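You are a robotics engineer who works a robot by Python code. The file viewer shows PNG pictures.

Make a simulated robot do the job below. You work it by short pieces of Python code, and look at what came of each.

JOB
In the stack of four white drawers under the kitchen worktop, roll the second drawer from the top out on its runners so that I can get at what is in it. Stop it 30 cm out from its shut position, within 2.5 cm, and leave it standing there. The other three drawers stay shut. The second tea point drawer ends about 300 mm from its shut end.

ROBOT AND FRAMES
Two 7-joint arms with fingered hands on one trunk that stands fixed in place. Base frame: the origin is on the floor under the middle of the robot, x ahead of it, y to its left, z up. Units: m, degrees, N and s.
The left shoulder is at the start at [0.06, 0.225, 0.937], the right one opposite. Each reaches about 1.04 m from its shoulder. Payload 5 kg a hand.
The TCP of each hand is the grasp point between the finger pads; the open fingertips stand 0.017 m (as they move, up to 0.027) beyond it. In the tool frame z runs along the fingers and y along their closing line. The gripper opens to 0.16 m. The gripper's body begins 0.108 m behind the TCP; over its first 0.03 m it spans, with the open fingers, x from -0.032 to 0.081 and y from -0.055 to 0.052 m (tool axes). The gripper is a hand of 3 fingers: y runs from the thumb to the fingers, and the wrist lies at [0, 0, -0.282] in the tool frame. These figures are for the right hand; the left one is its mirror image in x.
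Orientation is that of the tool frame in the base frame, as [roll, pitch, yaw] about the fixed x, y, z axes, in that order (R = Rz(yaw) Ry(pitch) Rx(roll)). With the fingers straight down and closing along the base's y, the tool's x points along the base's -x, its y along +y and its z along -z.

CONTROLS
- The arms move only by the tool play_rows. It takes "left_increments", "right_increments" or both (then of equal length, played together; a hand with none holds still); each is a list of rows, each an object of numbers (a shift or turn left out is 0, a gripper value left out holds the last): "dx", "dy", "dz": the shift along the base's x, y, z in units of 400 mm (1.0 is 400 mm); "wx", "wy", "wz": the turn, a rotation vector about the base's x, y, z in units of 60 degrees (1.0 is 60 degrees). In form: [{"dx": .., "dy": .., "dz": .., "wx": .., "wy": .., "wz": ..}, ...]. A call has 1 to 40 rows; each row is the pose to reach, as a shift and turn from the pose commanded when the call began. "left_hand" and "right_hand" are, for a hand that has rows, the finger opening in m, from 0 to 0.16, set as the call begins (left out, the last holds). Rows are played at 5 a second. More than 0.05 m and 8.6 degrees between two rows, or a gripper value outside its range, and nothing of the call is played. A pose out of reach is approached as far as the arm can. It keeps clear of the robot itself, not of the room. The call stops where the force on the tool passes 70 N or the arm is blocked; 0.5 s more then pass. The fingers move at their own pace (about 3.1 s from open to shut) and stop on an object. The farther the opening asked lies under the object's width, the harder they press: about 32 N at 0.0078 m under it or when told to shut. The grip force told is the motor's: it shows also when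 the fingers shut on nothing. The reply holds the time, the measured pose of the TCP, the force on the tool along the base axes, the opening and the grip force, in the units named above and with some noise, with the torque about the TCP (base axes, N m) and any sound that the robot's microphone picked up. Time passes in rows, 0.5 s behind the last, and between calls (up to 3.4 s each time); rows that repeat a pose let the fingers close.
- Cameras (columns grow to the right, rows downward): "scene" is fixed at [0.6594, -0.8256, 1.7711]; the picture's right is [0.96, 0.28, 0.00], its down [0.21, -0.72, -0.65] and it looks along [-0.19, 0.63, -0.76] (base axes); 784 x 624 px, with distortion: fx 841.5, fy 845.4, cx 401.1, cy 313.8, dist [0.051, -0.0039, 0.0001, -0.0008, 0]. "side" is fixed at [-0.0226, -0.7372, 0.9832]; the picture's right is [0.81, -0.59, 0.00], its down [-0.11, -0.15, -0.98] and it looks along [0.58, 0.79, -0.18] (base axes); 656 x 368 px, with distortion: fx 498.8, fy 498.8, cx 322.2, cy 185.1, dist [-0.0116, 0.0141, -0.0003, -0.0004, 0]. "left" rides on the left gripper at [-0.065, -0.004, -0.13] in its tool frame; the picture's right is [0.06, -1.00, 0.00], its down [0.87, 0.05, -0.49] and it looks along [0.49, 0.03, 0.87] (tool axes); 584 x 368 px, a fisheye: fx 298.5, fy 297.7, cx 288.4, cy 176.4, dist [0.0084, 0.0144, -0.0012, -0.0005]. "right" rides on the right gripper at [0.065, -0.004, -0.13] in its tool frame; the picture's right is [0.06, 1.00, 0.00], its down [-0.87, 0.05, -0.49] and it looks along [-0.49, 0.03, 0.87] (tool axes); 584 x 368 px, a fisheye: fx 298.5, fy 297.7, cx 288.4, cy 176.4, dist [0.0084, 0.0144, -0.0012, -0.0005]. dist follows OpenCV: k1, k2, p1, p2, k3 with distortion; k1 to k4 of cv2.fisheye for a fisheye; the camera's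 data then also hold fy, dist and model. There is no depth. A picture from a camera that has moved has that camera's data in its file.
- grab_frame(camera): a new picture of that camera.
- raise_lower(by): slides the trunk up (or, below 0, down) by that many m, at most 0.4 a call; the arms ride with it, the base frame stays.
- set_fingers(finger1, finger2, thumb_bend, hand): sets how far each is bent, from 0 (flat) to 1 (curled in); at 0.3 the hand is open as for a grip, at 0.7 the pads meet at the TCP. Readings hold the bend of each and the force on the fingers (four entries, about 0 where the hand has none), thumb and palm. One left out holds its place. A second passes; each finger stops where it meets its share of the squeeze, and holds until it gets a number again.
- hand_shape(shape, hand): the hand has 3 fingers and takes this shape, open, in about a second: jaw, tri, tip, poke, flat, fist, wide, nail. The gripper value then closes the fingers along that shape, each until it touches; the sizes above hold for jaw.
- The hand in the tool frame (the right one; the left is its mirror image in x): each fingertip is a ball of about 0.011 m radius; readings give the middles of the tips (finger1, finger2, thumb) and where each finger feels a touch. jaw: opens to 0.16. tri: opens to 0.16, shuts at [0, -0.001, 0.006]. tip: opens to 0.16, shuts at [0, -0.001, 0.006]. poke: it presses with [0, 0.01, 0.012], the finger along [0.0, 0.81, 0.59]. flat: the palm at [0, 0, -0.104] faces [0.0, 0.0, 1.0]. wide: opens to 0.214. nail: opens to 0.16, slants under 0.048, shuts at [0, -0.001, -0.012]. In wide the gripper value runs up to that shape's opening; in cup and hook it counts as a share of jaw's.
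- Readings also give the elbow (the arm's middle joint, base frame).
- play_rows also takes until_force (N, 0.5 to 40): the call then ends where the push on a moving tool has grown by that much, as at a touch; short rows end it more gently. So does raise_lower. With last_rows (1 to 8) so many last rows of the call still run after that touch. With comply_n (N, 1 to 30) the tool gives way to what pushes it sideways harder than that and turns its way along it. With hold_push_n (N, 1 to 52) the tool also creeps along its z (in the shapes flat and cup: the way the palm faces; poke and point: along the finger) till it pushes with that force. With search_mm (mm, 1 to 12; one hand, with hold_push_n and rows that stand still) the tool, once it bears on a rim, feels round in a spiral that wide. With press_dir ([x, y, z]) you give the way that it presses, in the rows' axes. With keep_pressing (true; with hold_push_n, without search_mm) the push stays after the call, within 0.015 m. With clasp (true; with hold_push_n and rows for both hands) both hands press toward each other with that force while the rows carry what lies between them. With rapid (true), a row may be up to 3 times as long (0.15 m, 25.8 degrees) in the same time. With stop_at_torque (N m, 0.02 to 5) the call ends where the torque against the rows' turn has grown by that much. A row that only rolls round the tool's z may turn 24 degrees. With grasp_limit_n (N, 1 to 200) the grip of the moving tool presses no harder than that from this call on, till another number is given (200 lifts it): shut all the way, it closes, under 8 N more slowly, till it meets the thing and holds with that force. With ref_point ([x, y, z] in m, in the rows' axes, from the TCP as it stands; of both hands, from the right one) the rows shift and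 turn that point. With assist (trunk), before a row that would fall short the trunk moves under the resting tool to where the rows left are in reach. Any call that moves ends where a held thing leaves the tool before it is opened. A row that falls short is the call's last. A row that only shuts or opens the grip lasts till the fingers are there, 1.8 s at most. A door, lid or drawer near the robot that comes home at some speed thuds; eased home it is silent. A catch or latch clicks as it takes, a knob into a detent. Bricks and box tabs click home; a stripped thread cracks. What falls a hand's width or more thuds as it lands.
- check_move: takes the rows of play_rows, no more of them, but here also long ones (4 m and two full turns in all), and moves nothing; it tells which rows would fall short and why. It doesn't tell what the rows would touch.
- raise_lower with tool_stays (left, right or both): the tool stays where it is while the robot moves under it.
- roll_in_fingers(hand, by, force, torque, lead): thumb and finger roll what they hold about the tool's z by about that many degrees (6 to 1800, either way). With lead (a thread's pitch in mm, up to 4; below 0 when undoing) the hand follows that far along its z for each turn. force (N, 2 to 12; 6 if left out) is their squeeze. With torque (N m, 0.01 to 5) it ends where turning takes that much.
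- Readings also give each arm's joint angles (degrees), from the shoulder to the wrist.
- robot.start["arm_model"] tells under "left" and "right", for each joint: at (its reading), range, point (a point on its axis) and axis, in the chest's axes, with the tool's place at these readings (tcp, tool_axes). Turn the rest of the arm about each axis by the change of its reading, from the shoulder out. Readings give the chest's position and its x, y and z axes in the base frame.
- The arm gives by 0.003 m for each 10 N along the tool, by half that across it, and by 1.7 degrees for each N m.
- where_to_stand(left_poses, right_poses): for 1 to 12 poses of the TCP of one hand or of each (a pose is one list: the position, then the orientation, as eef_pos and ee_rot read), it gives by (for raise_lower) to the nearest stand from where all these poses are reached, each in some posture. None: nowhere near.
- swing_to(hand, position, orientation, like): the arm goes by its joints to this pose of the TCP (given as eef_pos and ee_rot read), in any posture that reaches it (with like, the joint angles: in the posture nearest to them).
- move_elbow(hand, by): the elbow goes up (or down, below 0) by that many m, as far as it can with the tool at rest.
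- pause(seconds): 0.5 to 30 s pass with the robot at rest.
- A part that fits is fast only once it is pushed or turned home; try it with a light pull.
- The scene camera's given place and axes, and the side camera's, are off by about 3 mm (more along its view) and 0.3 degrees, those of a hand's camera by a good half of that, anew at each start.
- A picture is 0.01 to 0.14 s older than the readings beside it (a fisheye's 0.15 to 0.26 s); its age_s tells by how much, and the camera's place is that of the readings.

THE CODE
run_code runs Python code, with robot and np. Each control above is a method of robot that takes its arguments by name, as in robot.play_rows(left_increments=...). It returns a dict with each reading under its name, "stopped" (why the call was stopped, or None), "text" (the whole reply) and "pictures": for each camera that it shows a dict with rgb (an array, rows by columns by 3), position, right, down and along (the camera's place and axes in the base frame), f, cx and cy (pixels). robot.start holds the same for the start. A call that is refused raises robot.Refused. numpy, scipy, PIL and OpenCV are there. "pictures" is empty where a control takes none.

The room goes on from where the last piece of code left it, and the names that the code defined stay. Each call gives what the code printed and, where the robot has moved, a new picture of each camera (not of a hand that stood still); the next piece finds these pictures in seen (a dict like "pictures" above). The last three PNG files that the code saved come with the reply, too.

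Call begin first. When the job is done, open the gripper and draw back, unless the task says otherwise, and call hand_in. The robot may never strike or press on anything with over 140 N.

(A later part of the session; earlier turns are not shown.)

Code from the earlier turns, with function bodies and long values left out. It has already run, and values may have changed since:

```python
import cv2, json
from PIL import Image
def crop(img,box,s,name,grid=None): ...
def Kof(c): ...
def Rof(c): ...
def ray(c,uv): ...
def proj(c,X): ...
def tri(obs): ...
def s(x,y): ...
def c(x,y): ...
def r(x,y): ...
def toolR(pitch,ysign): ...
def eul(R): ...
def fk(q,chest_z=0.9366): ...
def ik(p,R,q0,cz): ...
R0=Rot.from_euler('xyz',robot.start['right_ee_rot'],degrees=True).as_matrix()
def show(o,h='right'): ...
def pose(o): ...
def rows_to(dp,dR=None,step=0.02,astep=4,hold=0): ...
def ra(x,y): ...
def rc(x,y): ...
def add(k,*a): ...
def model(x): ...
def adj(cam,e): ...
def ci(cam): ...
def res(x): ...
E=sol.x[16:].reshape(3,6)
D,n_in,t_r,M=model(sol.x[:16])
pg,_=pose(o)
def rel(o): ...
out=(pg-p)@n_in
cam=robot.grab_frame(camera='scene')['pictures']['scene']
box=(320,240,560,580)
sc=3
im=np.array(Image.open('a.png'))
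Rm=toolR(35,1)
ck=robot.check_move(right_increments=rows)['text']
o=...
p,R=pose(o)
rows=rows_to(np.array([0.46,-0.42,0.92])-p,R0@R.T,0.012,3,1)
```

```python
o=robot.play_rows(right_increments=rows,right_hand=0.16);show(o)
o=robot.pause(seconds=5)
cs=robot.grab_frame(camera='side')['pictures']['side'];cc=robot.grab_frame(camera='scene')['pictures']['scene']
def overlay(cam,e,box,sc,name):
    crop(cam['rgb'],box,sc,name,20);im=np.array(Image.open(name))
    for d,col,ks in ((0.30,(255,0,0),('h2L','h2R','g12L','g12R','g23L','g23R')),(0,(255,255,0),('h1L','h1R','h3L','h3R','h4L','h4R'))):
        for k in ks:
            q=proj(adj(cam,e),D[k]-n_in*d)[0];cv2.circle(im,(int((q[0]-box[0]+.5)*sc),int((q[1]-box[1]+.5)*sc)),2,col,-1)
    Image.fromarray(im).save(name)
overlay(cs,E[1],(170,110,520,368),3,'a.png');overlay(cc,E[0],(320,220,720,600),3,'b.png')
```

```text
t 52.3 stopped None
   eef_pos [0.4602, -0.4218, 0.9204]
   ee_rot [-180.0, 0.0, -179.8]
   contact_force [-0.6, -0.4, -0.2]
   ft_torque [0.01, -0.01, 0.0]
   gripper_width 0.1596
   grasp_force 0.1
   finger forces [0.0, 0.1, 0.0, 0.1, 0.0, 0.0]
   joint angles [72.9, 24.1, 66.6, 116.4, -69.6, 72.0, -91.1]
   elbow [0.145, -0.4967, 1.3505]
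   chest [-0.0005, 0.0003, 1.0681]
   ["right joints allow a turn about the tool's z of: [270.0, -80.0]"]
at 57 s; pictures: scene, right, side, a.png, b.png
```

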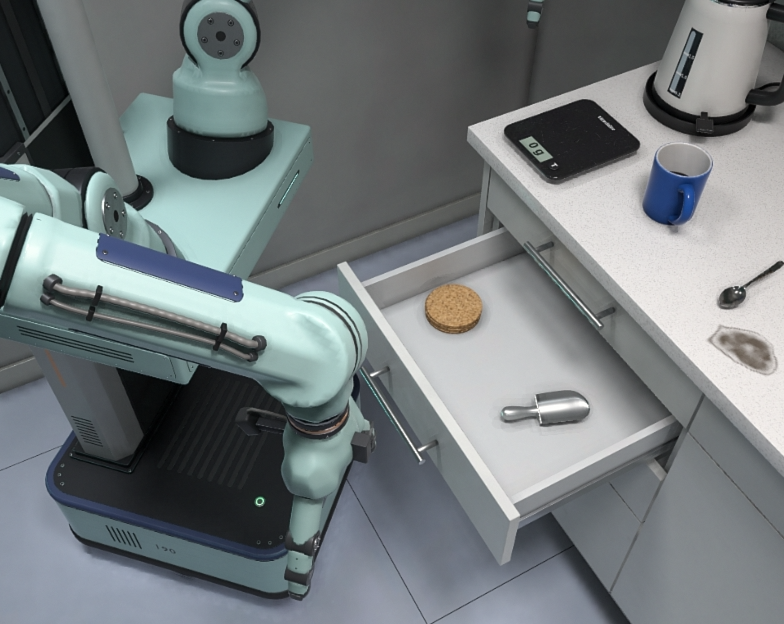

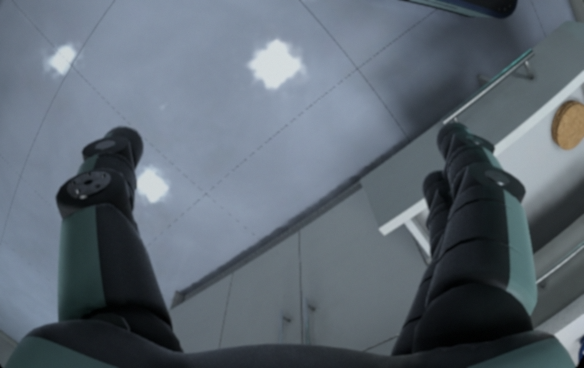

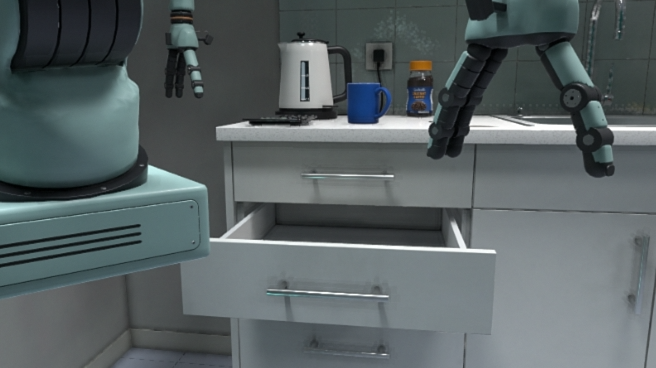

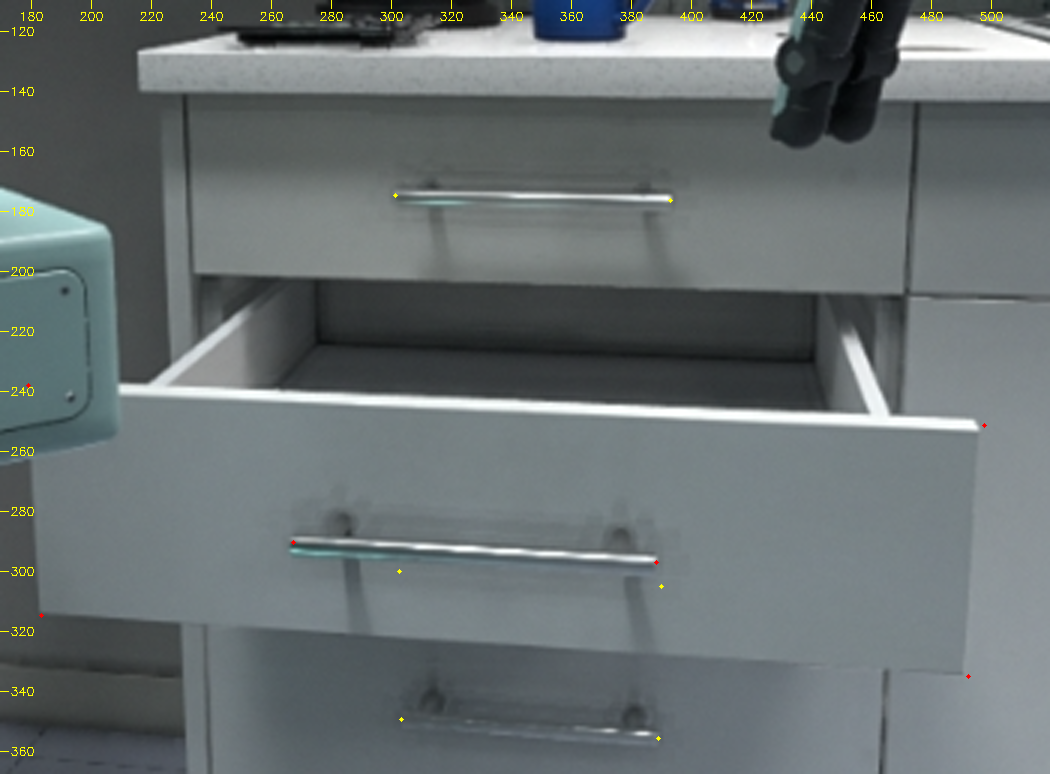

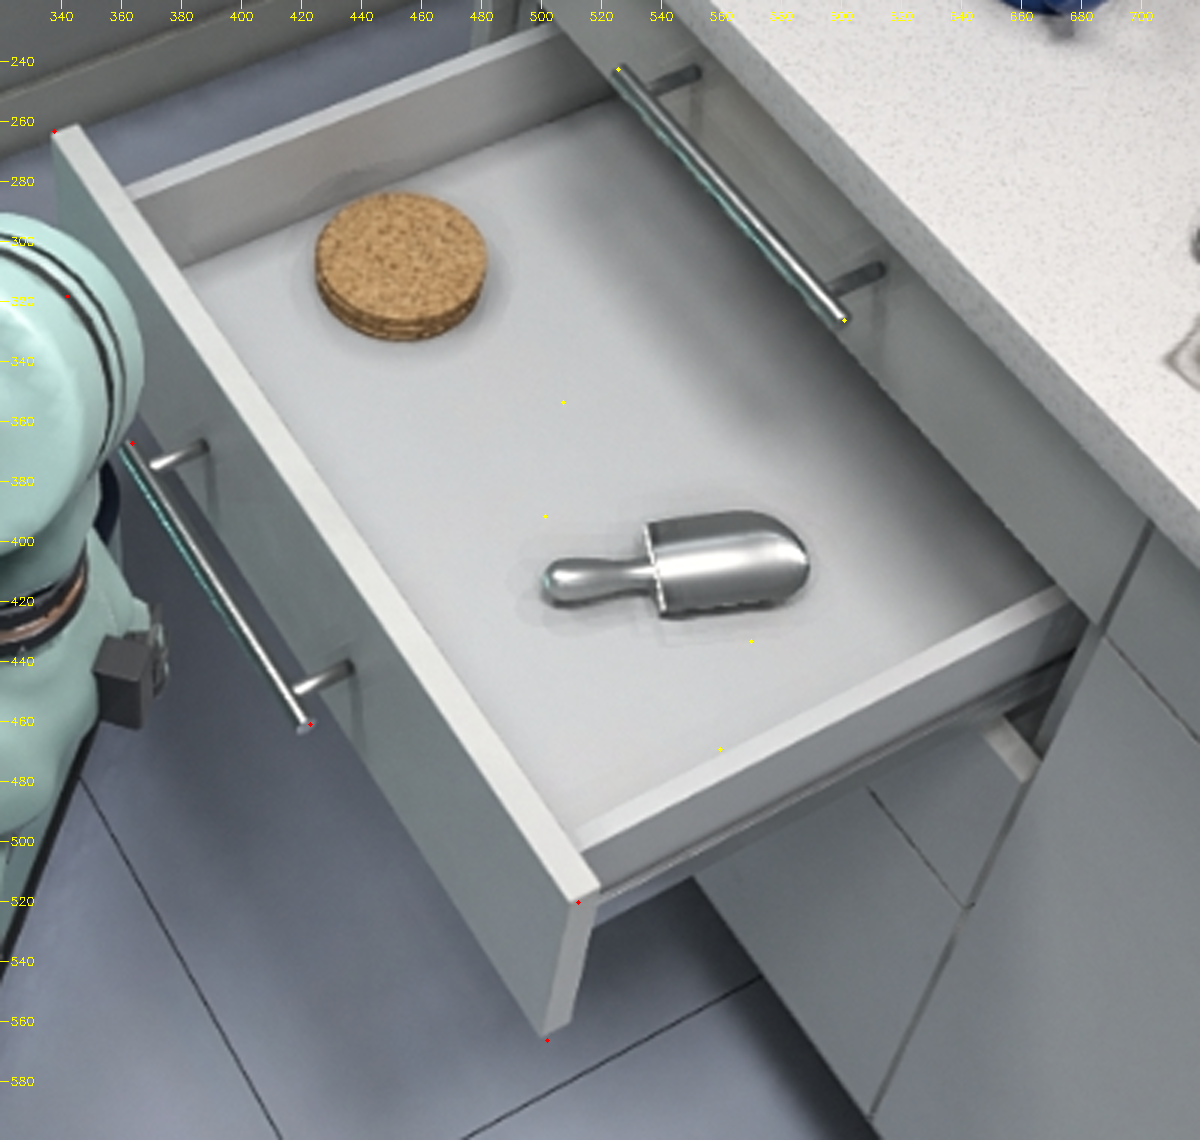

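Request:
hand_in()

```text
Handed in.
```

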